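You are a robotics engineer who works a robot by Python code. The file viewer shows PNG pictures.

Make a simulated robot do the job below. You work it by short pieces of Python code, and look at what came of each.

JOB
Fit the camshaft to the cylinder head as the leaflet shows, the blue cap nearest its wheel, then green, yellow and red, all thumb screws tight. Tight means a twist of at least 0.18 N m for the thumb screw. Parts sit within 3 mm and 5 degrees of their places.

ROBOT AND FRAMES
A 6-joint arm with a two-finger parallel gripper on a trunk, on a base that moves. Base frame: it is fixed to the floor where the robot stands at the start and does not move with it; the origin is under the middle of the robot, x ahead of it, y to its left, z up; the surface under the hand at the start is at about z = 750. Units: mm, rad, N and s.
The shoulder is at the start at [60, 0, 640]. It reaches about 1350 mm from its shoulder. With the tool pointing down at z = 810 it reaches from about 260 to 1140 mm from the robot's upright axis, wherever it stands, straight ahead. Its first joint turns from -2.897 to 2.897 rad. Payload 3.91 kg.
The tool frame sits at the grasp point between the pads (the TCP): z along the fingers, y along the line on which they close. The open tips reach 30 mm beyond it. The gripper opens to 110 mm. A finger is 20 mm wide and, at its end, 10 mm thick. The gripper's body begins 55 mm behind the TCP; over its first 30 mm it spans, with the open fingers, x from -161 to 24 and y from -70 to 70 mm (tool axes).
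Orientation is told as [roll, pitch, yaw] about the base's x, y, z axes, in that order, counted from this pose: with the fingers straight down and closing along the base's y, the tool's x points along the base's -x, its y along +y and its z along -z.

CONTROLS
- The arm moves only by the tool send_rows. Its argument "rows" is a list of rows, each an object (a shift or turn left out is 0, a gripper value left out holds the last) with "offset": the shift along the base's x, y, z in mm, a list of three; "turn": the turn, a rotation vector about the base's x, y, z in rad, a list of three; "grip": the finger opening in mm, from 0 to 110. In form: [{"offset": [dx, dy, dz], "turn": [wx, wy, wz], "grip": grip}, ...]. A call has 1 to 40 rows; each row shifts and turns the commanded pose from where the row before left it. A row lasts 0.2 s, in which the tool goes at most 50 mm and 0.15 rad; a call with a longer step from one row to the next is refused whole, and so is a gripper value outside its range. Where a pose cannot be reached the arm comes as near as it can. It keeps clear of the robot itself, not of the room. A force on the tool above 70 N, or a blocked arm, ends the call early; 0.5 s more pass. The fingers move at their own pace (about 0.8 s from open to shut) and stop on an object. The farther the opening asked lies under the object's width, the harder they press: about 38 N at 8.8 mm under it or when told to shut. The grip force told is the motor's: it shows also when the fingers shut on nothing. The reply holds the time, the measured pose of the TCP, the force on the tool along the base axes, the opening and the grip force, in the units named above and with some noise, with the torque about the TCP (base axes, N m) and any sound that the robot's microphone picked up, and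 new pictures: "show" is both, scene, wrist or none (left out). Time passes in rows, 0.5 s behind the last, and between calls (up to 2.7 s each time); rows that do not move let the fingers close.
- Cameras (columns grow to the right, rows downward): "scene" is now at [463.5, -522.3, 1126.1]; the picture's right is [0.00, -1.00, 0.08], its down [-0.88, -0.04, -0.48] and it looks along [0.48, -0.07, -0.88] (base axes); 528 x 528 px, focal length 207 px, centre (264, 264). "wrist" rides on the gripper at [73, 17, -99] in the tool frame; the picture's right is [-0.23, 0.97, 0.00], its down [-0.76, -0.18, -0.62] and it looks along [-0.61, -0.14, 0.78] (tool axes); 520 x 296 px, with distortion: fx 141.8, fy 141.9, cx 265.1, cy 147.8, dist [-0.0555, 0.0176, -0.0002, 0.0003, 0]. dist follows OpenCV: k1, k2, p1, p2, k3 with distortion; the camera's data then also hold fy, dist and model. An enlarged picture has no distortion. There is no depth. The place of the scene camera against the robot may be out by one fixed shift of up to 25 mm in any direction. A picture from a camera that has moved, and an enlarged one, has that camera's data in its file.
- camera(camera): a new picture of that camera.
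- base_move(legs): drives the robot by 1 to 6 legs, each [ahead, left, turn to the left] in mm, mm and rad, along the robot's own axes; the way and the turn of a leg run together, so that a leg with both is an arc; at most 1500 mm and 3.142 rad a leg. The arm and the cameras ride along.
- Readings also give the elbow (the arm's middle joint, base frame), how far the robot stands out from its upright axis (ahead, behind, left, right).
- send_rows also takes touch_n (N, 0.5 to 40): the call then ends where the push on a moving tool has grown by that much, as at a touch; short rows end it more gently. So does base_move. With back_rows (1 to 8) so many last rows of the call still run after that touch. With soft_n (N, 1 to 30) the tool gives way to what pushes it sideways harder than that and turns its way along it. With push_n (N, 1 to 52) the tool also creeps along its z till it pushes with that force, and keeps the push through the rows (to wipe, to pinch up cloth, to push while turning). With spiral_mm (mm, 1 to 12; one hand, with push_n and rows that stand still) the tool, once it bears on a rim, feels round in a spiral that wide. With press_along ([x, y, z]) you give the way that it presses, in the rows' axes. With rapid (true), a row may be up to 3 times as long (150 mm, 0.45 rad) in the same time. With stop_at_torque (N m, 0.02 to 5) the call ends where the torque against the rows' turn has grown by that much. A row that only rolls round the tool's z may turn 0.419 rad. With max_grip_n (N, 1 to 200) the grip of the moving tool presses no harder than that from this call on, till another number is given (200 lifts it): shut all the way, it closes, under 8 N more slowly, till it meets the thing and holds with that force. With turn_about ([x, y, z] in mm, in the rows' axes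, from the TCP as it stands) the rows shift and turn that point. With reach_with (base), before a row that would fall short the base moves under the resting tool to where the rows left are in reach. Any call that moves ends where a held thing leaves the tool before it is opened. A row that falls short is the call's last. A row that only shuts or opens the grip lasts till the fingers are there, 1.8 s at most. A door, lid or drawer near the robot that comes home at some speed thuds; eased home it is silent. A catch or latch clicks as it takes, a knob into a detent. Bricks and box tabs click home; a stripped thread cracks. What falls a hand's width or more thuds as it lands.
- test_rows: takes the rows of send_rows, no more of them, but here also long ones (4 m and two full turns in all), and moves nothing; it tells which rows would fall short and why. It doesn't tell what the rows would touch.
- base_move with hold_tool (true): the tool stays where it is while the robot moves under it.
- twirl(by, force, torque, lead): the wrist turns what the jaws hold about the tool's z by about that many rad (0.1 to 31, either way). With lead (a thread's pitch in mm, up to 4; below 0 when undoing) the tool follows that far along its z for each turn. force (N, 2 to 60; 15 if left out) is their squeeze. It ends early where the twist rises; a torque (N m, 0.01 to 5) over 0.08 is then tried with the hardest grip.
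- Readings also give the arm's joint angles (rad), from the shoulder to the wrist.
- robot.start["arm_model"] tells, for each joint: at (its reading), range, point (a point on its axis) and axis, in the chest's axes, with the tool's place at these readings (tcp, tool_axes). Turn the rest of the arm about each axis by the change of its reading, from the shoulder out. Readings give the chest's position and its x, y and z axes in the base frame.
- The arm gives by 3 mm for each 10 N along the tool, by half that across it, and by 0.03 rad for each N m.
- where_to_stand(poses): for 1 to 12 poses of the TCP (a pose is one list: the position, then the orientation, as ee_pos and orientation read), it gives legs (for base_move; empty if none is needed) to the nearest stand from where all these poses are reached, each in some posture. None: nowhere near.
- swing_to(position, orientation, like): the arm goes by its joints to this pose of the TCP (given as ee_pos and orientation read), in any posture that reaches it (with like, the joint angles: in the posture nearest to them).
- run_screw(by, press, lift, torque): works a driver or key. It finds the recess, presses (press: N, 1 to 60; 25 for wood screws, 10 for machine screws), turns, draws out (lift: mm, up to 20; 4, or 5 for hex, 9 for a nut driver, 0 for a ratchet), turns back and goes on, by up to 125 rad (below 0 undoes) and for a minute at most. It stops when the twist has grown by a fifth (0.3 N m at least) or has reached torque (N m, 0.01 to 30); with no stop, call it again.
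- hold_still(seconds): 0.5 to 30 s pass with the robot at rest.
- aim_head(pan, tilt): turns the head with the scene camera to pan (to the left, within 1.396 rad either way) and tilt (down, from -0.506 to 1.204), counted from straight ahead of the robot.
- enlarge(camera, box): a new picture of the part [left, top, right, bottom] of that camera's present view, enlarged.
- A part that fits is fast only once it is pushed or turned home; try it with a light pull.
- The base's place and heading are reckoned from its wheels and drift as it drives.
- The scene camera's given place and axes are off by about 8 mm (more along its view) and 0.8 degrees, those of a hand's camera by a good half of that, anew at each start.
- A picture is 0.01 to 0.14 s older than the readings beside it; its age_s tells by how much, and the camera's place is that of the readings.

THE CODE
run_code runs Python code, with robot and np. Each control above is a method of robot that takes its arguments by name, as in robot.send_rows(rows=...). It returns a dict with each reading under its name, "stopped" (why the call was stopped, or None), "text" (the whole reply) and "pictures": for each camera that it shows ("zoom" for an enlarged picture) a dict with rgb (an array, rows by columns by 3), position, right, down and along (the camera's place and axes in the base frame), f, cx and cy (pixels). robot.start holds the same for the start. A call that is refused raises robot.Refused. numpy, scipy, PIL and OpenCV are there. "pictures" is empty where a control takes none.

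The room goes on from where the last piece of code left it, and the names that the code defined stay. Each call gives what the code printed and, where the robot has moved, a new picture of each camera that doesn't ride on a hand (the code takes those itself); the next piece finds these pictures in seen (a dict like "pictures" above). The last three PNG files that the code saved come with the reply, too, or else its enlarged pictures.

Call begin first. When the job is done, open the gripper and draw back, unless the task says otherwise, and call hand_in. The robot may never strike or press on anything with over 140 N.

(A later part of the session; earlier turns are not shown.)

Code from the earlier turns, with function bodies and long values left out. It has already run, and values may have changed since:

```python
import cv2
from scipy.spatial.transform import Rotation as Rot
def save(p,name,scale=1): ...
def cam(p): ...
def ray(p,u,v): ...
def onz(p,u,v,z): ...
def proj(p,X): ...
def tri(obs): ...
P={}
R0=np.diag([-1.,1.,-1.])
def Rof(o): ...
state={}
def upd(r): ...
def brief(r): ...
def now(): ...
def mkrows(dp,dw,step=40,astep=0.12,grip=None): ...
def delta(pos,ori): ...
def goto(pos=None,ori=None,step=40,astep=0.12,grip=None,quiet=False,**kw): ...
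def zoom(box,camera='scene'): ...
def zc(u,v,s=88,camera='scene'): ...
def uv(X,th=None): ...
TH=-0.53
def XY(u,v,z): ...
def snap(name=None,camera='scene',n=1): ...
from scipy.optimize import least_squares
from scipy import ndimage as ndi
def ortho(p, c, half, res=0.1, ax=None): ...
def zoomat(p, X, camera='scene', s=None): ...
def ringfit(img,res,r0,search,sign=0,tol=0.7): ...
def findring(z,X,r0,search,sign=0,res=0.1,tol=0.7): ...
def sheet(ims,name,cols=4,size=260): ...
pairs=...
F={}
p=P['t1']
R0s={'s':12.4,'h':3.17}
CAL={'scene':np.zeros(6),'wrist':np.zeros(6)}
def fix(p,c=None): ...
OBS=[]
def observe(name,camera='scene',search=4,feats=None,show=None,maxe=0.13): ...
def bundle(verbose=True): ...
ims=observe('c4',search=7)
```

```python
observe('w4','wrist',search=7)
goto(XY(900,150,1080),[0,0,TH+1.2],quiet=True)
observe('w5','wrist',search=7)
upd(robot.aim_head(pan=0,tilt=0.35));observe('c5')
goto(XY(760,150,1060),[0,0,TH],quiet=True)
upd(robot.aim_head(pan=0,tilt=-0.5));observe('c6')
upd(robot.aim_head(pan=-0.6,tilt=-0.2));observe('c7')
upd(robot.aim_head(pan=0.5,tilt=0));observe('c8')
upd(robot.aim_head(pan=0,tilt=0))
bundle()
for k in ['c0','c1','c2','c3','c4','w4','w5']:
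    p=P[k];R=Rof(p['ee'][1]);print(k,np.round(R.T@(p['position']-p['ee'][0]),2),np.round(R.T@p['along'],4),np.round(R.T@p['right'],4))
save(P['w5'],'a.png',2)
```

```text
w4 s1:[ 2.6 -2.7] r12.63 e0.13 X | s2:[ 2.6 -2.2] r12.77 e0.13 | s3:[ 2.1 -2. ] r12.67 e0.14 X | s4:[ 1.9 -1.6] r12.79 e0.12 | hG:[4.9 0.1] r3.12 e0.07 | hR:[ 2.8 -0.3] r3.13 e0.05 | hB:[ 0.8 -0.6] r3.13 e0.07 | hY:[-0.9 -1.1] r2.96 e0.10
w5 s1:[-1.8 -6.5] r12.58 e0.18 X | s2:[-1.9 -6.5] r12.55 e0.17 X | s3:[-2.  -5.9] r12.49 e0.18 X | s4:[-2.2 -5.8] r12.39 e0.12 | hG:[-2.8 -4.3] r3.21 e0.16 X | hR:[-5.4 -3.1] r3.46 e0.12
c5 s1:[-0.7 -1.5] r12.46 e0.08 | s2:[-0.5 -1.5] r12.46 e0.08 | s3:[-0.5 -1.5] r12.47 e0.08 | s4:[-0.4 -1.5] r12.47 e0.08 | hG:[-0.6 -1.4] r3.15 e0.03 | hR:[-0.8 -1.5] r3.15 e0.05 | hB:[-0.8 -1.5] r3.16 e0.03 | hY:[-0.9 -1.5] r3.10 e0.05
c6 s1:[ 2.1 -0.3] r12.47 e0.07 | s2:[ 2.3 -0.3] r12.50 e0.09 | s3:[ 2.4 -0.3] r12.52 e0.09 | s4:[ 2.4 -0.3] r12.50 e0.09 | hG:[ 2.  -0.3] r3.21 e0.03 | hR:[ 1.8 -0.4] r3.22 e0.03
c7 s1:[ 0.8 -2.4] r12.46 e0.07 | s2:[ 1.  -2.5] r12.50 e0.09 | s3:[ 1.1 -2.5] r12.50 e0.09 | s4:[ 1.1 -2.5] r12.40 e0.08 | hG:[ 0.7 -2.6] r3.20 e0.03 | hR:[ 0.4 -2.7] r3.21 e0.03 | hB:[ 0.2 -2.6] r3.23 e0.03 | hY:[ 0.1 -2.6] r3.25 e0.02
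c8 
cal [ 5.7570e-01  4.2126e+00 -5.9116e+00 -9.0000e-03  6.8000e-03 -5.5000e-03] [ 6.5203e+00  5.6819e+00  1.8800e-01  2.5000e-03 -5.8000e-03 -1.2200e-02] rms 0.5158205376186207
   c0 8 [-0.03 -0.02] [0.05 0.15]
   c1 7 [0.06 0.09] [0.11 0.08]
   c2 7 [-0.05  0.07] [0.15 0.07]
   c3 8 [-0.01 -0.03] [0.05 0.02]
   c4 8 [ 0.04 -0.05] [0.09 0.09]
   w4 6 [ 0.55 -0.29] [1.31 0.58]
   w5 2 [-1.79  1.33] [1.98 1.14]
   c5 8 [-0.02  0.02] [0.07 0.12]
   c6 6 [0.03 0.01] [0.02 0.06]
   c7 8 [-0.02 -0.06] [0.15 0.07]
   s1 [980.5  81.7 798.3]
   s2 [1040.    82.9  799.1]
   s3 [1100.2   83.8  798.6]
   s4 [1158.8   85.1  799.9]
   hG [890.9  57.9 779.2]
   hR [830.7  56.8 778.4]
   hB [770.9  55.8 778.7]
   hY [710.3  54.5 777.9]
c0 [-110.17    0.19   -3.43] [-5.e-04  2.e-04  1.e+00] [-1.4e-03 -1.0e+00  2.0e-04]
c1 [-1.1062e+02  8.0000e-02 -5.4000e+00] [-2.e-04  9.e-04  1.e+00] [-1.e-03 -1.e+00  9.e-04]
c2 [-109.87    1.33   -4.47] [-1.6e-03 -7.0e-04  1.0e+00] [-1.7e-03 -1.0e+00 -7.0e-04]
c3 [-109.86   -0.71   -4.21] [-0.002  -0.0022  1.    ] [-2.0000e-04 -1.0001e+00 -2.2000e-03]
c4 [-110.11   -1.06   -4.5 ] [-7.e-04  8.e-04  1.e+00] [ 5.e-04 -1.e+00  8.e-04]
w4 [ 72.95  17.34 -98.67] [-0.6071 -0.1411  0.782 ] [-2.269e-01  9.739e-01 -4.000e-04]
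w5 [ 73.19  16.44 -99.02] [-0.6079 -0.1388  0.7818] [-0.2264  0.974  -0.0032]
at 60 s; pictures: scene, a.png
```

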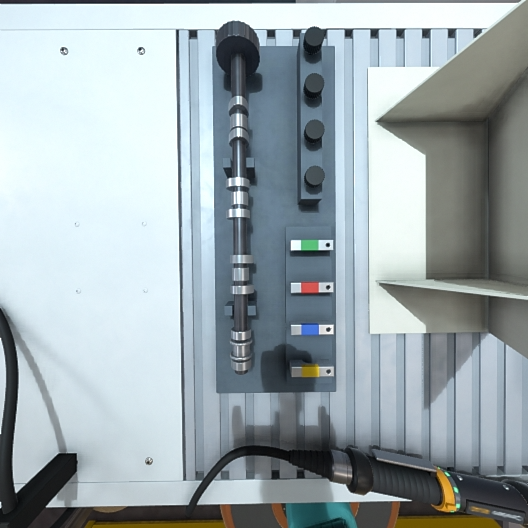

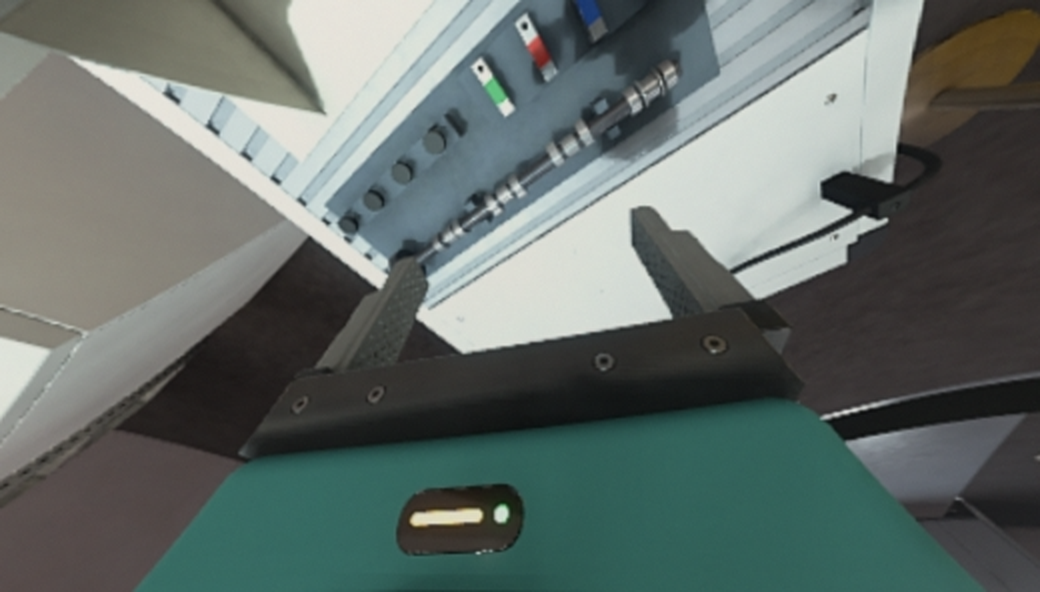

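```python
WOBS=[o for o in OBS if o['z']['cam']=='wrist']
OBS=[o for o in OBS if o['z']['cam']=='scene']
CAL['wrist']=np.zeros(6)
bundle()
for o in WOBS: print(o['view'],o['k'],cam(o['z']),np.round(o['px'],1),np.round(proj(o['z'],F[o['k']]),1))
```

```text
cal [ 4.8920e-01  3.7977e+00 -5.8142e+00 -1.0100e-02  7.2000e-03 -5.6000e-03] [-0. -0.  0. -0. -0.  0.] rms 0.03396733135644929
   c0 8 [-0.03 -0.01] [0.02 0.04]
   c1 7 [0.04 0.03] [0.02 0.04]
   c2 7 [0.01 0.03] [0.02 0.03]
   c3 8 [-0.    0.02] [0.02 0.02]
   c4 8 [-0.   -0.02] [0.03 0.02]
   c5 8 [ 0.01 -0.02] [0.03 0.02]
   c6 6 [-0.01 -0.03] [0.01 0.02]
   c7 8 [-0.01 -0.01] [0.04 0.03]
   s1 [980.7  81.7 797.9]
   s2 [1040.6   82.7  798. ]
   s3 [1100.6   83.6  797.9]
   s4 [1160.6   84.6  797.8]
   hG [890.9  57.8 778.8]
   hR [830.9  56.8 778.7]
   hB [770.9  55.8 778.6]
   hY [711.   54.9 778.8]
w4 s2 {'position': [893.3, -483.9, 1189.3], 'right': [-0.9996, 0.0277, -0.0076], 'down': [0.0169, 0.7813, 0.6239], 'along': [0.0232, 0.6235, -0.7815], 'f': 654.9, 'cx': 346.7, 'cy': 592.8, 'age_s': 0.038, 'ee': ([896.5, -408.9, 1090.7], [-0.008, 0.001, 1.772]), 'q': [-0.14, 0.386, 0.0, 1.033, 0.002, 1.71, -2.164], 'head': [0.0, -0.002], 'cam': 'wrist'} [258.7 140. ] [261.1 148.4]
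w4 s4 {'position': [893.3, -483.9, 1189.3], 'right': [-0.9996, 0.0277, -0.0076], 'down': [0.0169, 0.7813, 0.6239], 'along': [0.0232, 0.6235, -0.7815], 'f': 647.4, 'cx': 588.1, 'cy': 704.7, 'age_s': 0.038, 'ee': ([896.5, -408.9, 1090.7], [-0.008, 0.001, 1.772]), 'q': [-0.14, 0.386, 0.0, 1.033, 0.002, 1.71, -2.164], 'head': [0.0, -0.002], 'cam': 'wrist'} [257.2 109.5] [257.2 114.8]
w4 hG {'position': [893.3, -483.9, 1189.3], 'right': [-0.9996, 0.0277, -0.0076], 'down': [0.0169, 0.7813, 0.6239], 'along': [0.0232, 0.6235, -0.7815], 'f': 662.4, 'cx': 77.5, 'cy': 495.9, 'age_s': 0.038, 'ee': ([896.5, -408.9, 1090.7], [-0.008, 0.001, 1.772]), 'q': [-0.14, 0.386, 0.0, 1.033, 0.002, 1.71, -2.164], 'head': [0.0, -0.002], 'cam': 'wrist'} [248.9 145.5] [257.7 151.6]
w4 hR {'position': [893.3, -483.9, 1189.3], 'right': [-0.9996, 0.0277, -0.0076], 'down': [0.0169, 0.7813, 0.6239], 'along': [0.0232, 0.6235, -0.7815], 'f': 665.0, 'cx': -4.5, 'cy': 444.5, 'age_s': 0.038, 'ee': ([896.5, -408.9, 1090.7], [-0.008, 0.001, 1.772]), 'q': [-0.14, 0.386, 0.0, 1.033, 0.002, 1.71, -2.164], 'head': [0.0, -0.002], 'cam': 'wrist'} [253.5 147.1] [259.3 152.2]
w4 hB {'position': [893.3, -483.9, 1189.3], 'right': [-0.9996, 0.0277, -0.0076], 'down': [0.0169, 0.7813, 0.6239], 'along': [0.0232, 0.6235, -0.7815], 'f': 666.3, 'cx': -82.4, 'cy': 397.8, 'age_s': 0.038, 'ee': ([896.5, -408.9, 1090.7], [-0.008, 0.001, 1.772]), 'q': [-0.14, 0.386, 0.0, 1.033, 0.002, 1.71, -2.164], 'head': [0.0, -0.002], 'cam': 'wrist'} [254.9 149.5] [258.  153.7]
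w4 hY {'position': [893.3, -483.9, 1189.3], 'right': [-0.9996, 0.0277, -0.0076], 'down': [0.0169, 0.7813, 0.6239], 'along': [0.0232, 0.6235, -0.7815], 'f': 668.9, 'cx': -152.0, 'cy': 351.1, 'age_s': 0.038, 'ee': ([896.5, -408.9, 1090.7], [-0.008, 0.001, 1.772]), 'q': [-0.14, 0.386, 0.0, 1.033, 0.002, 1.71, -2.164], 'head': [0.0, -0.002], 'cam': 'wrist'} [259.2 147.4] [259.8 151.2]
w5 s4 {'position': [784.7, -358.0, 1178.3], 'right': [-0.4274, 0.904, 0.0047], 'down': [0.7094, 0.3322, 0.6217], 'along': [0.5605, 0.269, -0.7833], 'f': 670.2, 'cx': 683.8, 'cy': 327.5, 'age_s': 0.033, 'ee': ([852.0, -325.4, 1079.1], [0.002, 0.002, 0.67]), 'q': [-0.222, 0.248, 0.0, 1.253, 0.0, 1.641, -0.981], 'head': [0.0, -0.002], 'cam': 'wrist'} [258.2 141.4] [260.8 153.5]
w5 hR {'position': [784.7, -358.0, 1178.3], 'right': [-0.4274, 0.904, 0.0047], 'down': [0.7094, 0.3322, 0.6217], 'along': [0.5605, 0.269, -0.7833], 'f': 648.6, 'cx': 255.7, 'cy': 704.4, 'age_s': 0.033, 'ee': ([852.0, -325.4, 1079.1], [0.002, 0.002, 0.67]), 'q': [-0.222, 0.248, 0.0, 1.253, 0.0, 1.641, -0.981], 'head': [0.0, -0.002], 'cam': 'wrist'} [268.2  56. ] [262.5  71.9]
at 60 s; pictures: none, as the robot has not moved
```

```python
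def camT(p):
    R=np.stack([p['right'],p['down'],p['along']],1);U,_,Vt=np.linalg.svd(R);return U@Vt,np.array(p['position'],float)
goto(XY(720,200,1075),[0,0,TH],quiet=True)
ROLL=[]
def rollto(d):
    n=int(np.ceil(abs(d)/0.2));return upd(robot.send_rows(rows=[{'turn':[0,0,d/n]}]*n))
for d in [0,-0.8,-0.8,0.8,0.8,0.8,0.8,0.8,-0.8,-0.8,-0.8]:
    if d: rollto(d)
    now();p=snap(camera='wrist');ROLL.append(p)
    R=Rof(p['ee'][1]);print(p['q'],p['ee'],np.round(R.T@(p['position']-p['ee'][0]),2))
Rs=[camT(p)[0] for p in ROLL];ts=[camT(p)[1] for p in ROLL]
Rm0=Rot.from_matrix([Rof(p['ee'][1]).T@camT(p)[0] for p in ROLL+[P['w4'],P['w5']]]).mean().as_matrix()
tm0=np.mean([Rof(p['ee'][1]).T@(p['position']-p['ee'][0]) for p in ROLL+[P['w4'],P['w5']]],0)
print(Rm0,tm0)
def rs(x):
    Rm=Rot.from_rotvec([x[0],x[1],0]).as_matrix()@Rm0;tm=np.array([x[2],x[3],tm0[2]])
    Rt=[R@Rm.T for R in Rs];pt=np.array([t-R@tm for t,R in zip(ts,Rt)]);zt=np.array([R[:,2] for R in Rt])
    return np.r_[(pt-pt.mean(0)).ravel(),300*(zt-zt.mean(0)).ravel()]
f=least_squares(rs,[0,0,tm0[0],tm0[1]]);print(f.x);print(np.round(f.fun.reshape(2,-1,3),2))
```

```text
[-0.377, -0.031, 0.0, 1.6, -0.002, 1.566, 0.372] ([721.2, -190.9, 1074.1], [-0.003, -0.005, -0.529]) [ 73.03  18.47 -98.72]
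[-0.375, -0.031, 0.0, 1.6, -0.002, 1.571, 1.171] ([720.8, -191.1, 1074.7], [0.0, -0.002, -1.328]) [ 71.97  17.67 -97.64]
[-0.377, -0.03, 0.0, 1.597, -0.003, 1.573, 1.977] ([722.0, -191.5, 1073.6], [0.0, -0.003, -2.133]) [ 74.81  16.98 -98.32]
[-0.377, -0.031, 0.0, 1.599, -0.005, 1.569, 1.176] ([721.7, -191.5, 1073.7], [0.001, -0.005, -1.332]) [ 73.47  18.41 -99.35]
[-0.375, -0.03, 0.0, 1.599, 0.0, 1.567, 0.374] ([722.2, -192.7, 1073.6], [0.002, 0.0, -0.531]) [ 72.67  18.29 -99.46]
[-0.377, -0.033, 0.0, 1.602, 0.0, 1.564, -0.426] ([721.5, -190.8, 1073.0], [-0.003, -0.005, 0.268]) [ 73.35  16.66 -99.42]
[-0.375, -0.033, 0.0, 1.602, 0.0, 1.566, -1.225] ([721.4, -191.3, 1073.1], [-0.004, -0.001, 1.068]) [ 74.12  15.85 -98.54]
[-0.375, -0.03, 0.0, 1.599, 0.002, 1.569, -2.026] ([722.6, -191.8, 1074.1], [-0.001, -0.002, 1.867]) [ 72.52  16.87 -98.26]
[-0.377, -0.031, 0.0, 1.6, -0.002, 1.567, -1.225] ([722.3, -192.1, 1074.4], [-0.003, 0.0, 1.068]) [ 73.    18.11 -98.15]
[-0.377, -0.031, 0.0, 1.6, -0.003, 1.567, -0.424] ([721.2, -191.7, 1072.3], [-0.005, 0.0, 0.267]) [ 71.87  16.47 -98.88]
[-0.375, -0.03, 0.0, 1.599, -0.002, 1.571, 0.374] ([720.1, -192.0, 1075.1], [-0.001, 0.0, -0.533]) [ 71.09  18.45 -98.12]
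[[-0.22692887 -0.76151124 -0.6071276 ]
 [ 0.97391064 -0.17818112 -0.1405331 ]
 [-0.00116114 -0.62317904  0.78207834]] [ 72.92589074  17.38463476 -98.65930254]
[ 1.44278397e-03 -1.70726741e-03  7.36513180e+01  1.72136917e+01]
[[[-0.19  1.78  0.18]
  [-0.85 -0.99 -0.12]
  [ 0.08  0.96 -0.37]
  [ 0.42  0.26  0.57]
  [ 1.1  -1.    0.8 ]
  [-0.53  0.29  0.11]
  [-0.23 -1.09 -0.78]
  [ 0.12  0.63  0.02]
  [-1.05  0.2   0.01]
  [ 0.69 -0.58 -1.1 ]
  [ 0.44 -0.47  0.68]]

 [[ 0.18  0.29 -0.  ]
  [ 0.07  0.41 -0.  ]
  [-0.62 -0.45 -0.  ]
  [ 0.31 -0.36 -0.  ]
  [ 0.02  0.59 -0.  ]
  [ 1.33  0.09  0.  ]
  [ 0.21 -0.25 -0.  ]
  [-0.27  0.48 -0.  ]
  [-0.55 -0.7   0.  ]
  [ 0.14 -1.04  0.  ]
  [-0.82  0.94  0.  ]]]
at 85 s; pictures: scene
```

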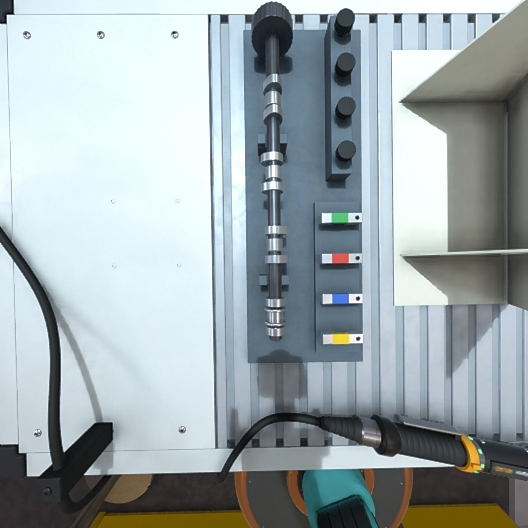

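```python
Rm=Rm0.copy();tm=np.array([73.0,17.3,-98.8])
def toolT(pw=None):
    if pw is None: pw=robot.camera(camera='wrist')['pictures']['wrist']
    R,t=camT(pw);Rt=R@Rm.T;return Rt,t-Rt@tm
def intool(p,T):
    # camera data expressed in the tool frame
    R,t=T;q=dict(p);q['position']=R.T@(p['position']-t)
    for k in('right','down','along'):q[k]=R.T@p[k]
    return q
upd(robot.send_rows(rows=[{'grip':20}]));brief(now())
FV=[]
for pan,tilt in [(0,0.42),(0.25,0.35),(-0.25,0.35),(0,0.25)]:
    r=upd(robot.aim_head(pan=pan,tilt=tilt));print(r['head pan, tilt'],r['stopped'],[l for l in r['text'].split('\n') if 'cut' in l])
    p=snap();T=toolT();pt=intool(fix(p),T);print(np.round(pt['position'],1))
    u,v=proj(pt,[-10,0,22]);z=zc(u,v,170);FV.append((pt,intool(fix(z),T)))
    if len(FV)==1: save(p,'c.png',1.5)
save(np.hstack([FV[0][1]['rgb'],FV[3][1]['rgb']]),'a.png',1.5);save(np.hstack([FV[1][1]['rgb'],FV[2][1]['rgb']]),'b.png',1.5)
```

```text
t 86.6 pos [721.2, -191.9, 1075.6] ori [-0.002, -0.007, -0.533] F [0.0, -0.8, 0.3] M [-0.02, -0.02, 0.04] w 20.2 gf 0.0 stop None
   ['mean force: [-0.09, 0.41, -0.43]']
[-0.002, 0.419] None []
[-55.3  -0.6 -12.4]
[0.25, 0.351] None []
[-63.3  29.2 -14.3]
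[-0.248, 0.351] None []
[-63.3 -29.7 -14.4]
[0.0, 0.248] None []
[-75.7  -0.5  -9.1]
at 94 s; pictures: scene, c.png, a.png, b.png
```

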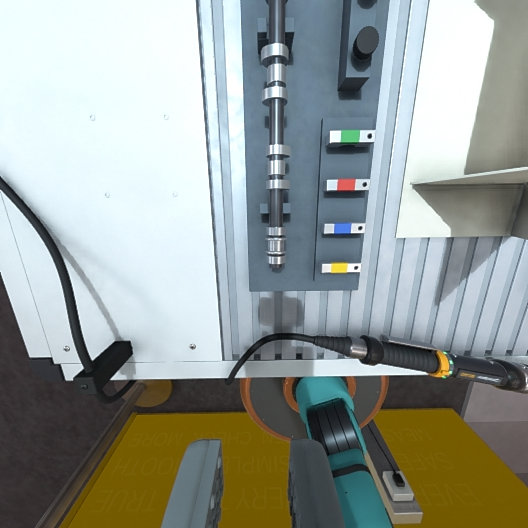

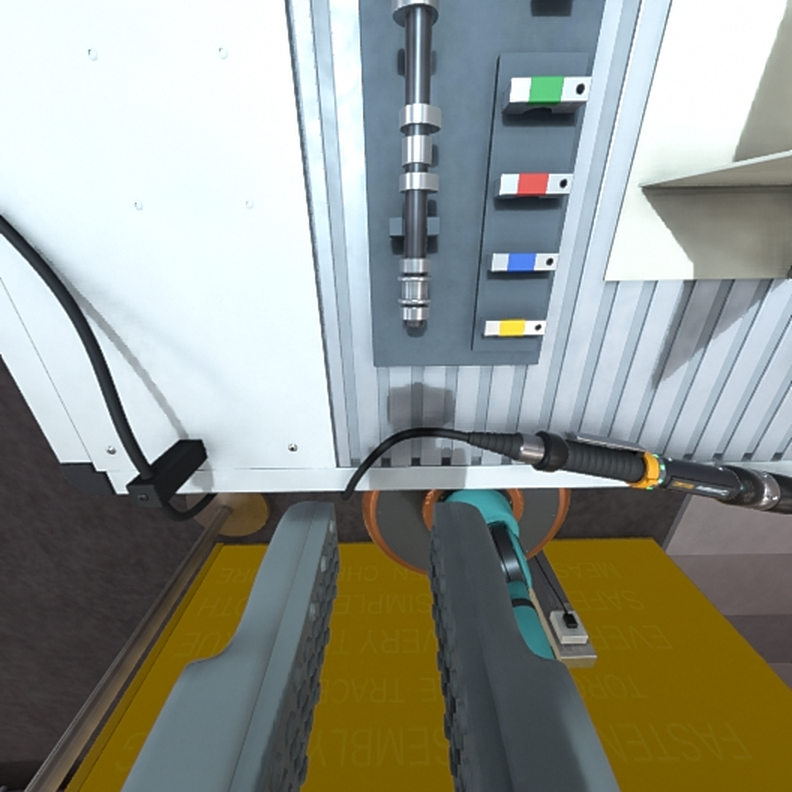

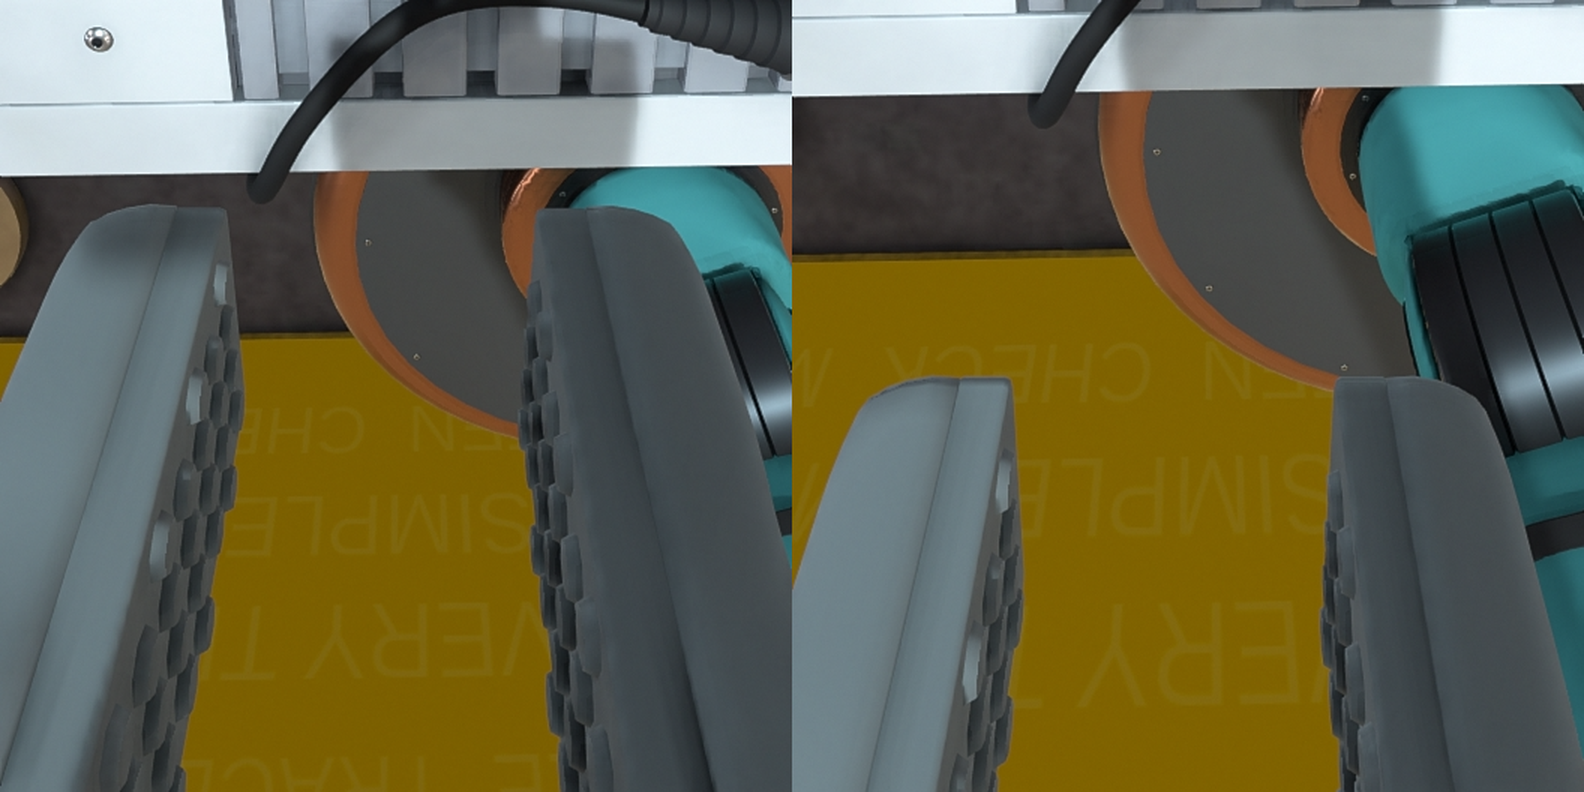

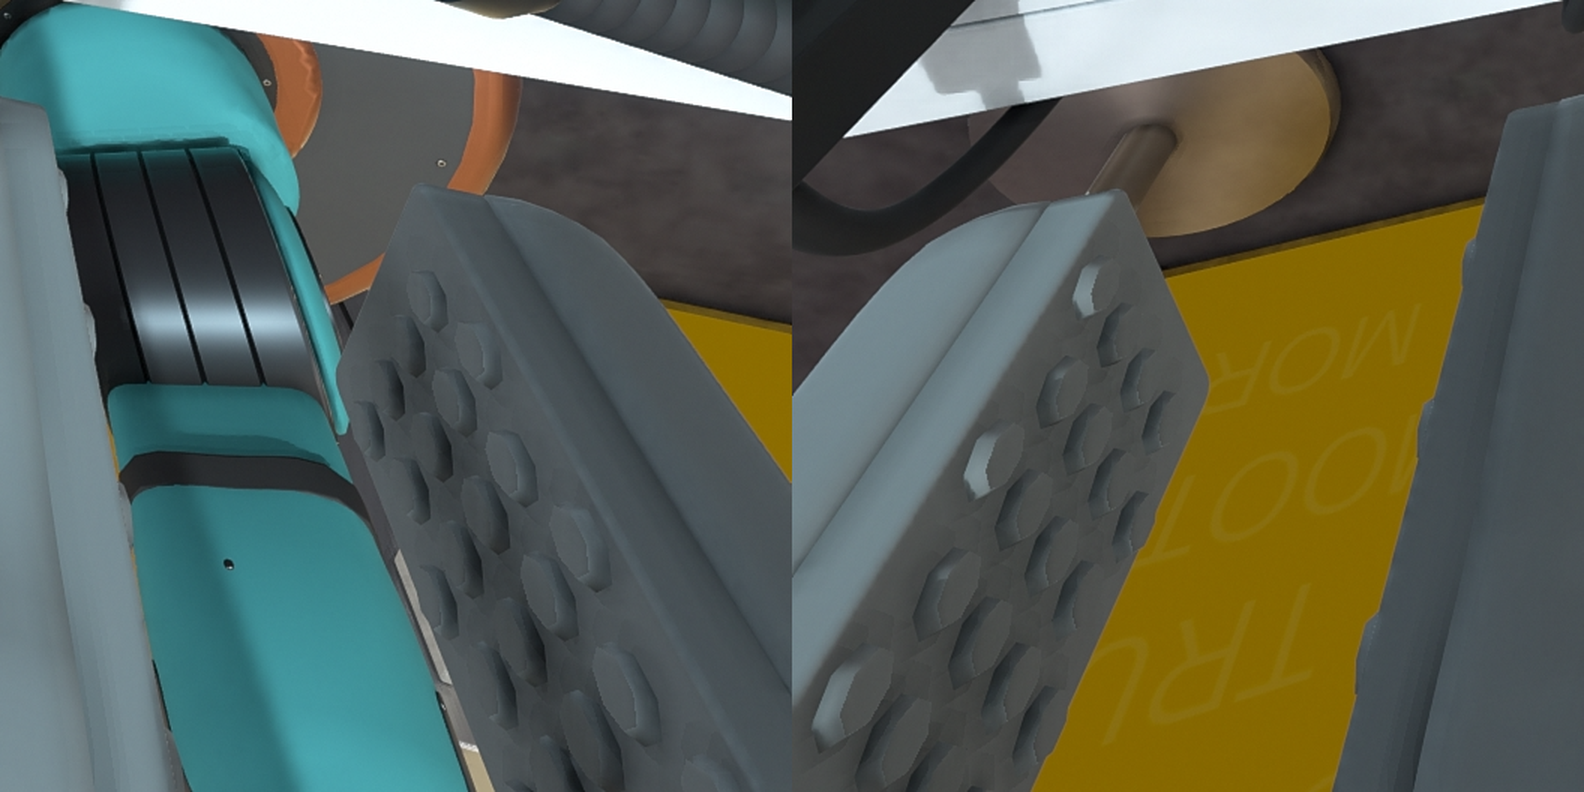

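```python
Z=[f[1] for f in FV];k=1.5
print('L near',tri([(Z[0],227/k,208/k),(Z[3],218/k,378/k),(Z[2],331/k,189/k),(Z[1],47/k,110/k)]))
print('R near',tri([(Z[0],538/k,209/k),(Z[3],545/k,377/k),(Z[1],415/k,184/k),(Z[2],714/k,113/k)]))
def onplane(p,u,v,n,c):
    o,d=ray(p,u,v);n=np.array(n,float);return o+d*((np.array(c,float)-o)@n)/(d@n)
print('R far',onplane(Z[1],335/k,378/k,[0,1,0],[0,-10.6,0]),'L far',onplane(Z[2],419/k,383/k,[0,1,0],[0,10.6,0]))
upd(robot.aim_head(pan=0,tilt=0))
def tpose():
    R,t=toolT();return t,Rot.from_matrix(R@R0).as_euler('xyz')
for d in [0.3]*8+[-0.3]*8:
    r=upd(robot.send_rows(rows=[{'offset':XY(0,d,0).tolist()}]))
    t,o=tpose();print(d,uv(r['ee_pos']),uv(t),np.round(o,4))
```

```text
L near (array([-6.20206559, 12.14018874, 39.43746731]), array([0. , 0.2, 0. , 0.2]))
R near (array([-6.2390724 , -9.49751069, 39.46447988]), array([0.1, 0.2, 0.2, 0.2]))
R far [ 14.89850177 -10.6         40.88618293] L far [ 9.84768164 10.6        37.57941112]
0.3 [ 719.3  199.  1075.6] [ 719.7  199.7 1074.4] [-0.0032 -0.0062 -0.5319]
0.3 [ 719.3  199.  1075.6] [ 719.7  199.7 1074.4] [-0.0032 -0.0061 -0.5319]
0.3 [ 719.4  199.8 1075.3] [ 718.8  200.4 1073.6] [-0.0041 -0.0058 -0.5308]
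0.3 [ 719.3  201.3 1074.2] [ 719.4  202.3 1074. ] [-0.0051 -0.0068 -0.5312]
0.3 [ 719.3  201.2 1074.2] [ 719.4  202.1 1074. ] [-0.0051 -0.0068 -0.5312]
0.3 [ 719.3  201.2 1074.2] [ 719.4  202.1 1074. ] [-0.0051 -0.0068 -0.5312]
0.3 [ 719.5  202.  1073.5] [ 719.9  201.3 1073.4] [-0.004  -0.0081 -0.5316]
0.3 [ 719.5  202.  1073.5] [ 720.   201.2 1073.4] [-0.004  -0.0081 -0.5316]
-0.3 [ 719.5  202.  1073.5] [ 720.   201.2 1073.5] [-0.004  -0.0081 -0.5316]
-0.3 [ 719.5  201.9 1073.5] [ 720.   201.1 1073.4] [-0.0039 -0.0081 -0.5316]
-0.3 [ 719.5  201.7 1073.2] [ 720.1  200.9 1073.2] [-0.0039 -0.008  -0.5316]
-0.3 [ 719.5  200.9 1074.2] [ 718.2  201.  1073.1] [-0.0037 -0.0064 -0.5312]
-0.3 [ 719.6  200.8 1074.2] [ 718.2  200.9 1073.1] [-0.0037 -0.0063 -0.5312]
-0.3 [ 720.2  200.5 1073.5] [ 720.8  198.8 1074.3] [-0.0027 -0.0056 -0.5322]
-0.3 [ 720.2  200.6 1073.5] [ 720.8  198.8 1074.2] [-0.0027 -0.0056 -0.5323]
-0.3 [ 719.3  199.6 1074.4] [ 719.5  199.9 1073.9] [-0.003  -0.0055 -0.5325]
at 101 s; pictures: scene
```

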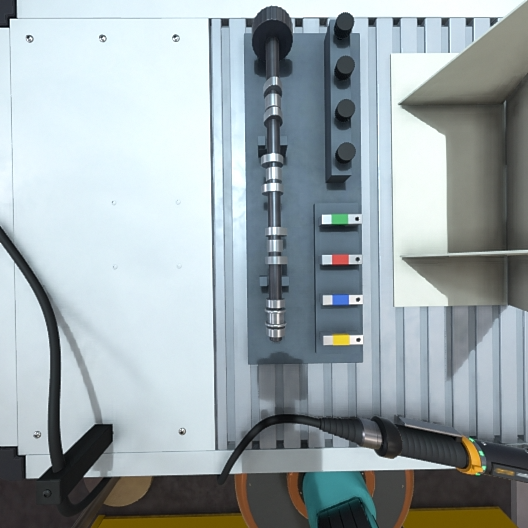

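```python
print('R far',onplane(Z[1],335/k,378/k,[0,1,0],[0,-9.5,0]),'L far',onplane(Z[2],419/k,383/k,[0,1,0],[0,12.14,0]))
for d in [0.5]*4+[-0.5]*4:
    r=upd(robot.send_rows(rows=[{'offset':XY(0,d,0).tolist()}]))
    T=toolT();ps=robot.camera(camera='scene')['pictures']['scene'];pt=intool(ps,T)
    print(d,uv(r['ee_pos']),uv(T[1]),uv(ps['position']),np.round(pt['position'],2),np.round(pt['along'],4),r['joint angles'])
upd(robot.send_rows(rows=[{'grip':110}]));brief(now())
FO=[]
for pan,tilt in [(0,0.42),(0.25,0.35),(-0.25,0.35)]:
    r=upd(robot.aim_head(pan=pan,tilt=tilt))
    p=snap();T=toolT();pt=intool(fix(p),T)
    zz=[]
    for sy in (1,-1):
        u,v=proj(pt,[0,55*sy,28]);z=zc(u,v,130);zz.append(intool(fix(z),T))
    FO.append(zz)
save(np.vstack([np.hstack([FO[i][j]['rgb'] for i in range(3)]) for j in range(2)]),'a.png')
upd(robot.aim_head(pan=0,tilt=0));
```

```text
R far [12.73362076 -9.5        39.35849996] L far [12.63995065 12.14       39.56294024]
0.5 [ 719.7  200.2 1074. ] [ 719.2  201.3 1073.8] [ 828.7  200.2 1079.5] [-109.52   -0.86   -4.99] [1.4e-03 4.0e-04 1.0e+00] [-0.379, -0.031, 0.0, 1.6, -0.005, 1.566, 0.377]
0.5 [ 718.7  201.  1075. ] [ 718.4  201.8 1073.5] [ 828.8  201.  1079.2] [-110.35   -0.64   -4.96] [0.001  0.0014 1.    ] [-0.38, -0.031, 0.0, 1.6, -0.005, 1.566, 0.379]
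0.5 [ 718.7  201.  1075.1] [ 718.5  201.7 1073.5] [ 828.8  201.  1079.2] [-110.35   -0.64   -4.96] [9.0e-04 1.5e-03 1.0e+00] [-0.38, -0.031, 0.0, 1.6, -0.005, 1.566, 0.379]
0.5 [ 718.7  200.9 1075.1] [ 718.4  201.7 1073.5] [ 828.8  201.  1079.2] [-110.44   -0.6    -4.96] [9.0e-04 1.5e-03 1.0e+00] [-0.38, -0.031, 0.0, 1.6, -0.005, 1.566, 0.379]
-0.5 [ 718.7  200.9 1075.1] [ 718.4  201.7 1073.5] [ 828.8  201.  1079.2] [-110.44   -0.59   -4.96] [9.0e-04 1.5e-03 1.0e+00] [-0.38, -0.031, 0.0, 1.6, -0.005, 1.566, 0.379]
-0.5 [ 718.7  200.9 1075. ] [ 718.5  201.6 1073.4] [ 828.8  200.8 1079.1] [-110.35   -0.65   -4.95] [0.001  0.0015 1.    ] [-0.38, -0.031, 0.0, 1.6, -0.005, 1.564, 0.379]
-0.5 [ 718.8  200.6 1074.8] [ 718.6  201.4 1073.2] [ 828.9  200.7 1078.9] [-110.34   -0.64   -4.94] [9.0e-04 1.5e-03 1.0e+00] [-0.379, -0.031, 0.0, 1.6, -0.005, 1.564, 0.379]
-0.5 [ 718.9  199.6 1074.8] [ 719.6  199.5 1073.5] [ 829.   199.2 1079.7] [-109.5    -0.2    -5.58] [2.0e-04 2.7e-03 1.0e+00] [-0.377, -0.033, 0.0, 1.6, -0.005, 1.566, 0.375]
t 104.8 pos [721.8, -191.1, 1074.3] ori [-0.002, -0.005, -0.532] F [-0.3, -0.4, -0.4] M [-0.05, 0.0, 0.0] w 109.8 gf 0.1 stop None
   ['mean force: [-0.12, -0.09, -0.25]']
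at 111 s; pictures: scene, a.png
```

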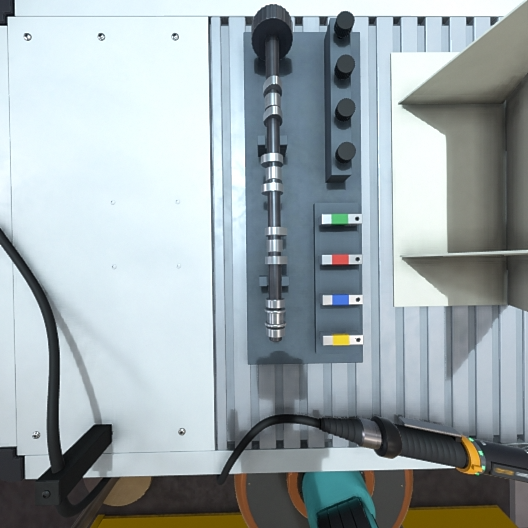

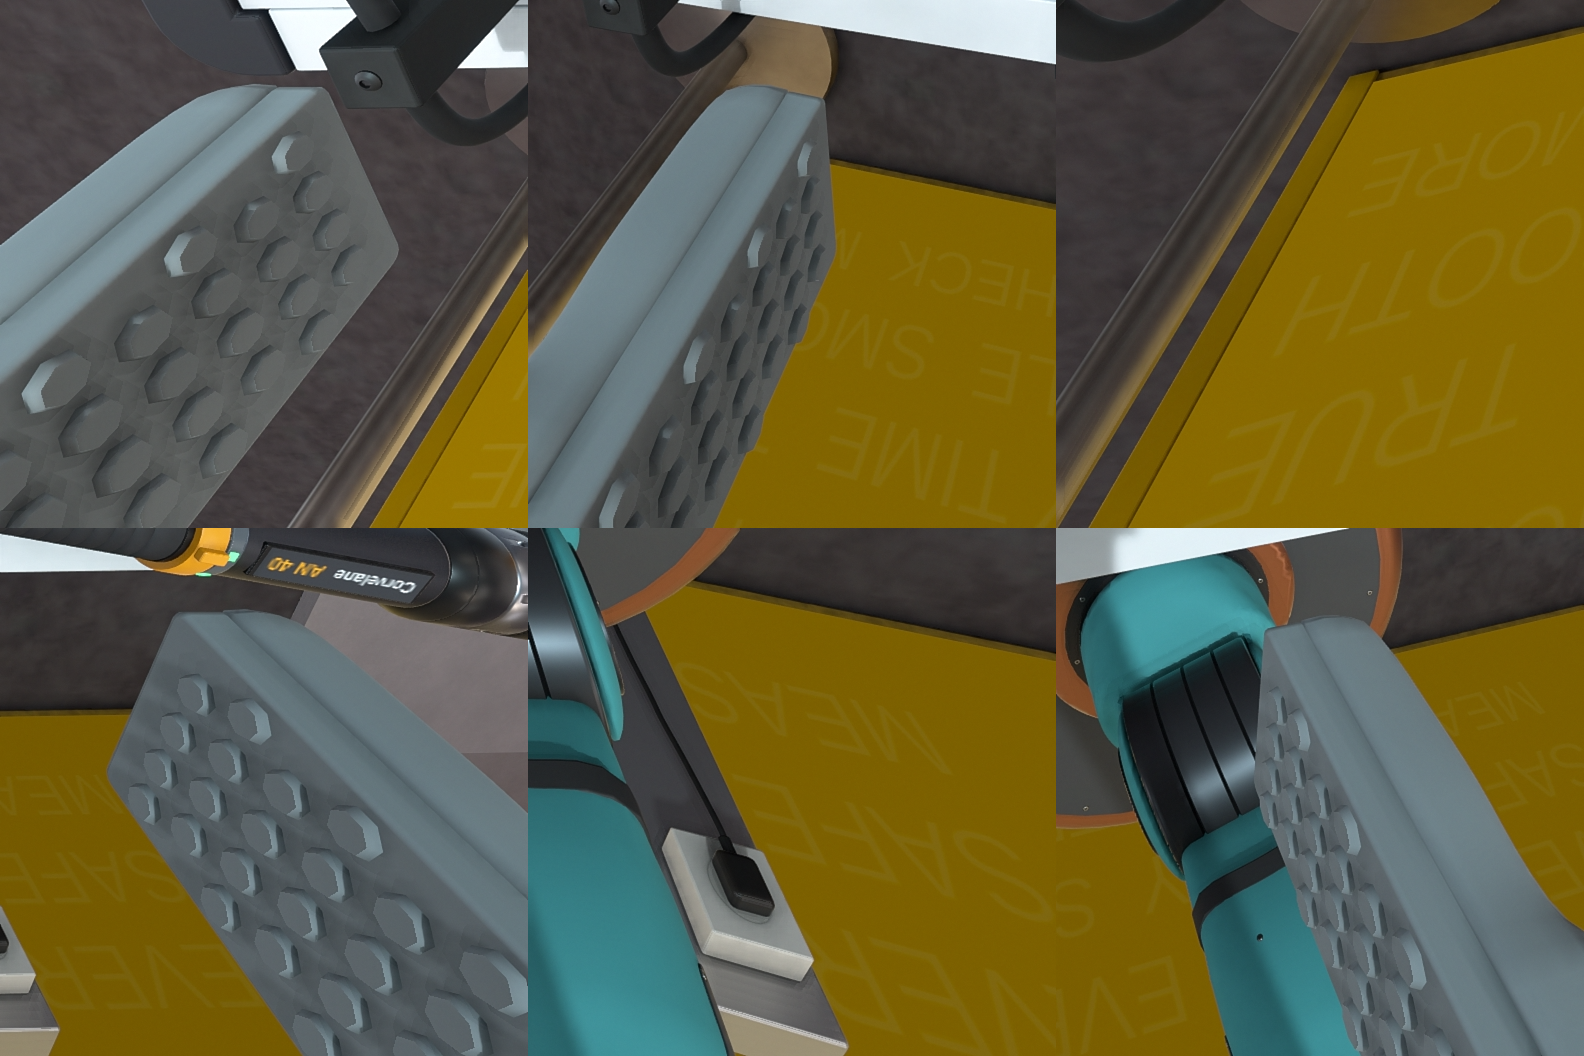

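```python
print('L near',tri([(FO[0][0],322,89),(FO[1][0],823-528,99)]),'L far',tri([(FO[0][0],399,248),(FO[1][0],835-528,252)]))
print('R near',tri([(FO[0][1],176,613-528),(FO[2][1],1266-1056,630-528)]),'R far',tri([(FO[0][1],107,773-528),(FO[2][1],1256-1056,772-528)]))
HD=[]
for pan,tilt in [(0,0),(0,0.42),(0,-0.5),(0.5,0),(-0.5,0),(0.25,0.35),(-0.25,0.35),(0.9,-0.3),(-0.9,-0.3),(0,0.2),(0,0)]:
    r=upd(robot.aim_head(pan=pan,tilt=tilt));p=snap();HD.append(p);print(p['head'],p['q'],p['ee'],uv(fix(p)['position']))
```

```text
L near (array([-6.20924228, 56.99641384, 38.79579264]), array([0.1, 0.1])) L far (array([12.50984263, 56.90243488, 38.82617635]), array([0.1, 0.1]))
R near (array([ -5.86491735, -54.71617679,  39.40107819]), array([0., 0.])) R far (array([ 13.3579919 , -55.19464552,  40.11654859]), array([0.4, 0.4]))
[0.0, 0.0] [-0.377, -0.031, 0.0, 1.6, -0.005, 1.567, 0.377] ([721.8, -191.1, 1074.3], [-0.002, -0.005, -0.532]) [ 825.4  199.1 1084.6]
[0.0, 0.419] [-0.377, -0.031, 0.0, 1.6, -0.005, 1.567, 0.377] ([721.8, -191.1, 1074.3], [-0.002, -0.005, -0.532]) [ 775.   199.3 1086.2]
[0.0, -0.499] [-0.377, -0.031, 0.0, 1.6, -0.005, 1.567, 0.377] ([721.8, -191.1, 1074.3], [-0.002, -0.005, -0.532]) [ 880.1  199.2 1109.6]
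[0.499, 0.0] [-0.377, -0.031, 0.0, 1.6, -0.005, 1.567, 0.377] ([721.8, -191.1, 1074.3], [-0.002, -0.005, -0.532]) [ 825.6  256.6 1098.8]
[-0.501, 0.0] [-0.377, -0.031, 0.0, 1.6, -0.005, 1.567, 0.377] ([721.8, -191.1, 1074.3], [-0.002, -0.005, -0.532]) [ 825.4  141.9 1099.8]
[0.251, 0.351] [-0.377, -0.031, 0.0, 1.6, -0.005, 1.567, 0.377] ([721.8, -191.1, 1074.3], [-0.002, -0.005, -0.532]) [ 783.3  229.1 1087.9]
[-0.248, 0.351] [-0.377, -0.031, 0.0, 1.6, -0.005, 1.567, 0.377] ([721.8, -191.1, 1074.3], [-0.002, -0.005, -0.532]) [ 783.1  169.8 1088.4]
[0.902, -0.3] [-0.377, -0.031, 0.0, 1.6, -0.005, 1.567, 0.377] ([721.8, -191.1, 1074.3], [-0.002, -0.005, -0.532]) [ 859.9  284.3 1136.7]
[-0.901, -0.3] [-0.377, -0.031, 0.0, 1.6, -0.005, 1.567, 0.377] ([721.8, -191.1, 1074.3], [-0.002, -0.005, -0.532]) [ 859.6  114.9 1138.1]
[-0.002, 0.199] [-0.377, -0.031, 0.0, 1.6, -0.005, 1.567, 0.377] ([721.8, -191.1, 1074.3], [-0.002, -0.005, -0.532]) [ 801.6  199.  1082.7]
[0.0, 0.0] [-0.377, -0.031, 0.0, 1.6, -0.005, 1.567, 0.377] ([721.8, -191.1, 1074.3], [-0.002, -0.005, -0.532]) [ 825.6  199.3 1084.6]
at 133 s; pictures: scene
```

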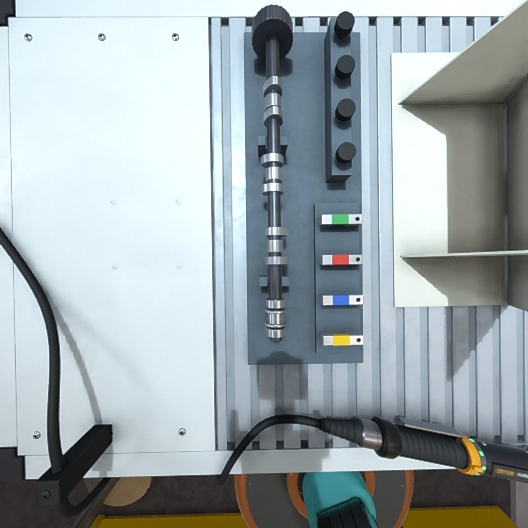

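```python
goto(XY(830,130,1060),[0,0,TH],quiet=True)
goto(XY(860,130,920),[0,0,TH]);observe('c9')
upd(robot.aim_head(pan=0,tilt=0.42));observe('c10')
goto(XY(900,120,890),[0,0,TH]);ims=observe('c11')
bundle()
save(P['c11'],'a.png',2)
```

```text
t 136.2 pos [808.2, -324.2, 920.7] ori [0.001, 0.001, -0.532] F [-0.2, -0.7, 0.6] M [0.03, 0.01, -0.02] w 109.8 gf 0.1 stop None
c9 s1:[0. 0.] r12.41 e0.08 | s2:[0. 0.] r12.41 e0.07 | s3:[0.  0.1] r12.44 e0.08 | hG:[0.1 0. ] r3.23 e0.03 | hR:[0.1 0. ] r3.17 e0.05
c10 s1:[-0.9  0.1] r11.63 e0.09 X | hG:[0.1 0. ] r3.23 e0.03 | hR:[0.1 0. ] r3.20 e0.04 | hB:[-0.1 -0.1] r3.21 e0.03 | hY:[0. 0.] r3.17 e0.05
t 139.4 pos [836.8, -348.0, 890.4] ori [-0.002, -0.002, -0.524] F [0.3, 0.4, 0.2] M [0.0, 0.01, -0.01] w 109.8 gf 0.0 stop None
c11 s1:[-0.1 -0.1] r12.42 e0.07 | hG:[0. 0.] r3.21 e0.03 | hR:[-0.1 -0.1] r3.23 e0.02 | hB:[-0.2 -0.1] r3.20 e0.03 | hY:[-0.1 -0.1] r3.18 e0.04
cal [ 4.7330e-01  3.7987e+00 -5.8129e+00 -1.0100e-02  7.2000e-03 -5.6000e-03] [ 0. -0. -0.  0.  0. -0.] rms 0.037521085264108904
   c0 8 [-0.03 -0.01] [0.02 0.04]
   c1 7 [0.04 0.03] [0.02 0.04]
   c2 7 [0.01 0.03] [0.02 0.04]
   c3 8 [0.   0.02] [0.02 0.02]
   c4 8 [-0.   -0.02] [0.03 0.02]
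   c5 8 [ 0.02 -0.01] [0.03 0.03]
   c6 6 [-0.01 -0.03] [0.01 0.02]
   c7 8 [-0.01 -0.02] [0.04 0.03]
   c9 5 [0.04 0.02] [0.02 0.02]
   c10 4 [-0.01  0.03] [0.02 0.03]
   c11 5 [-0.06 -0.04] [0.02 0.03]
   s1 [980.6  81.7 798. ]
   s2 [1040.6   82.7  797.9]
   s3 [1100.6   83.6  797.9]
   s4 [1160.6   84.6  797.8]
   hG [890.9  57.7 778.7]
   hR [830.9  56.8 778.7]
   hB [771.   55.9 778.8]
   hY [711.   54.9 778.8]
at 140 s; pictures: scene, a.png
```

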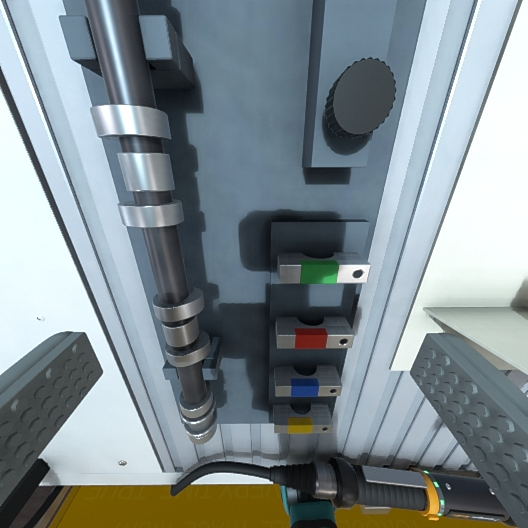

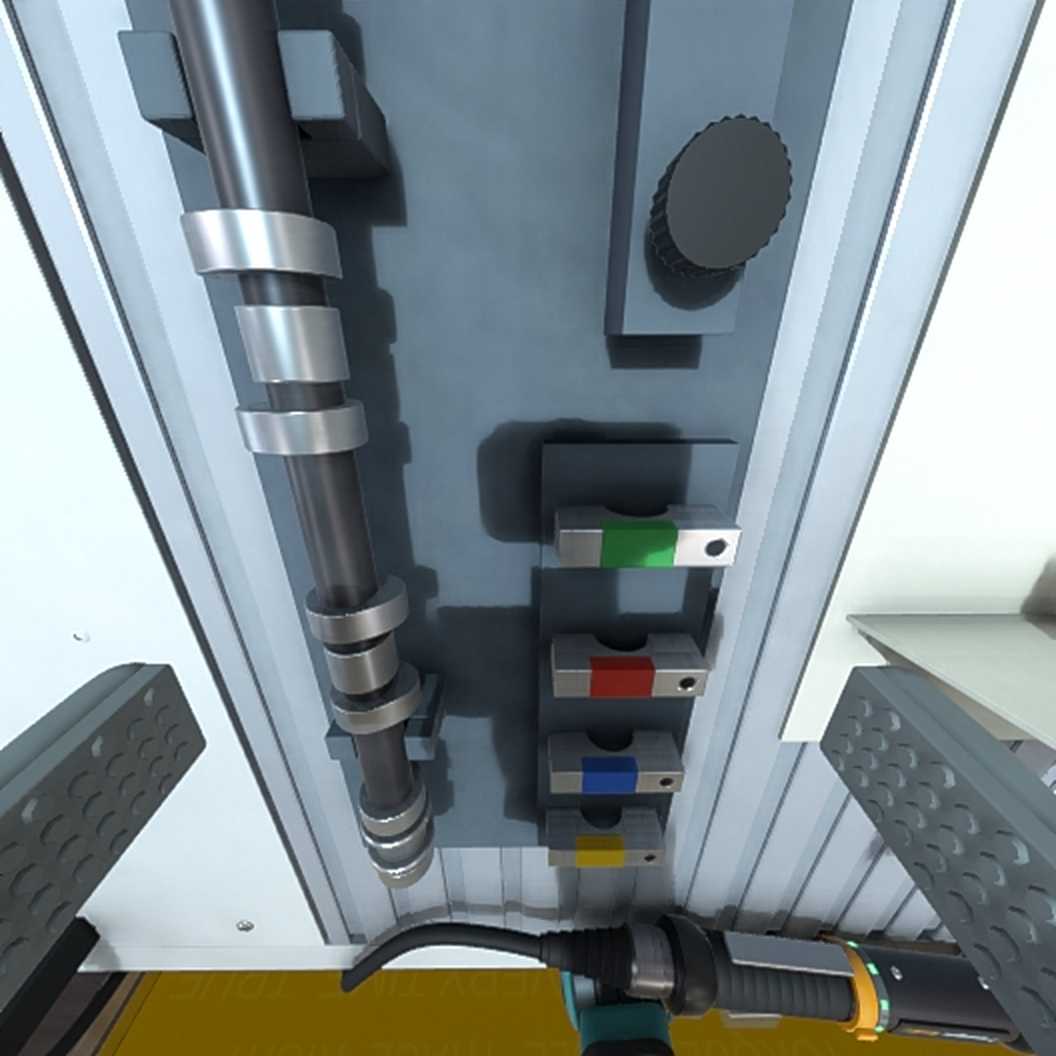

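```python
LOG=[{k:v for k,v in p.items() if k!='rgb'} for p in [P[k] for k in ['t0','t1']+['c%d'%i for i in range(12)]]+HD]
_snap=snap
def snap(name=None,camera='scene'):
    p=_snap(name,camera)
    if camera=='scene': LOG.append({k:v for k,v in p.items() if k!='rgb'})
    return p
Rc0=np.array([[0,1,0],[-1,0,0],[0,0,1.]])  # columns: right, down, along in tool axes
def Hm(x,pan,tilt):
    Rb=Rot.from_rotvec(x[0:3]).as_matrix();Rp=Rot.from_rotvec([-pan,0,0]).as_matrix();Rt=Rot.from_rotvec([0,tilt,0]).as_matrix()
    Rc=Rot.from_rotvec(x[3:6]).as_matrix()@Rc0
    t=x[6:9]+Rb@Rp@(np.array([0,0,x[9]])+Rt@x[10:13])
    return Rb@Rp@Rt@Rc,t
HX=np.r_[np.zeros(6),-86,0,-130,0,-24.6,0,125.3]
def tool_from(p,x=None):
    x=HX if x is None else x
    R,t=camT(p);Rh,th=Hm(x,*p['head']);Rt=R@Rh.T;return Rt,t-Rt@th
def fithead():
    global HX
    groups={}
    for p in LOG: groups.setdefault(tuple(p['ee'][0])+tuple(p['ee'][1]),[]).append(p)
    def res(x):
        out=[]
        for key,g in groups.items():
            Ts=[tool_from(p,x) for p in g];tb=np.mean([T[1] for T in Ts],0);Re=Rof(key[3:])
            ws=np.array([Rot.from_matrix(T[0]@Re.T).as_rotvec() for T in Ts]);wb=ws.mean(0)
            out+=list((tb-key[:3])/0.7)+list(wb/0.0015)
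            if len(g)>1:
                out+=list(((np.array([T[1] for T in Ts])-tb)/0.1).ravel())+list(((ws-wb)/0.0004).ravel())
        return np.array(out)
    f=least_squares(res,HX,x_scale=np.r_[[.002]*6,[1]*7]);HX=f.x
    print('head',np.round(HX,4),'groups',len(groups),'rms',np.sqrt(np.mean(f.fun**2)))
fithead()
goto(XY(760,200,1070),[0,0,TH],quiet=True)
FQ=[]
for yw in [0,1.5,2.6,-1.5]:
    goto(XY(760,200,1070),[0,0,TH+yw],astep=0.14,quiet=True)
    p=snap();T=tool_from(p);pt=intool(fix(p),T);zz=[]
    for sy in (1,-1):
        u,v=proj(pt,[0,55*sy,30]);z=zc(u,v,130);zz.append(intool(fix(z),T))
    FQ.append((T,zz));print(yw,np.round(T[1]-p['ee'][0],1))
save(np.vstack([np.hstack([FQ[i][1][j]['rgb'] for i in range(4)]) for j in range(2)]),'a.png',0.75)
goto(XY(760,200,1070),[0,0,TH],astep=0.14);
```

```text
head [ 1.000000e-04  1.000000e-03 -5.000000e-04  0.000000e+00 -1.000000e-04
 -1.000000e-04 -8.479930e+01 -1.080000e-02 -1.297404e+02  9.650000e-02
 -2.515130e+01 -2.200000e-02  1.253598e+02] groups 12 rms 0.7087190735503347
0 [0.5 0.5 0.9]
1.5 [-0.5  0.9 -0. ]
2.6 [ 0.2 -0.   1.6]
-1.5 [-0.   0.6  0.9]
t 151.5 pos [756.7, -209.4, 1070.5] ori [0.002, -0.002, 2.831] F [0.2, 0.4, 0.5] M [-0.02, -0.04, -0.01] w 109.8 gf 0.1 stop None
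   ['out of reach, approached as far as the arm can: row 1 (row 1: joint 6 at its end (1 is at the shoulder); short by 1.0 mm and 0.14 rad)']
at 151 s; pictures: scene, a.png
```

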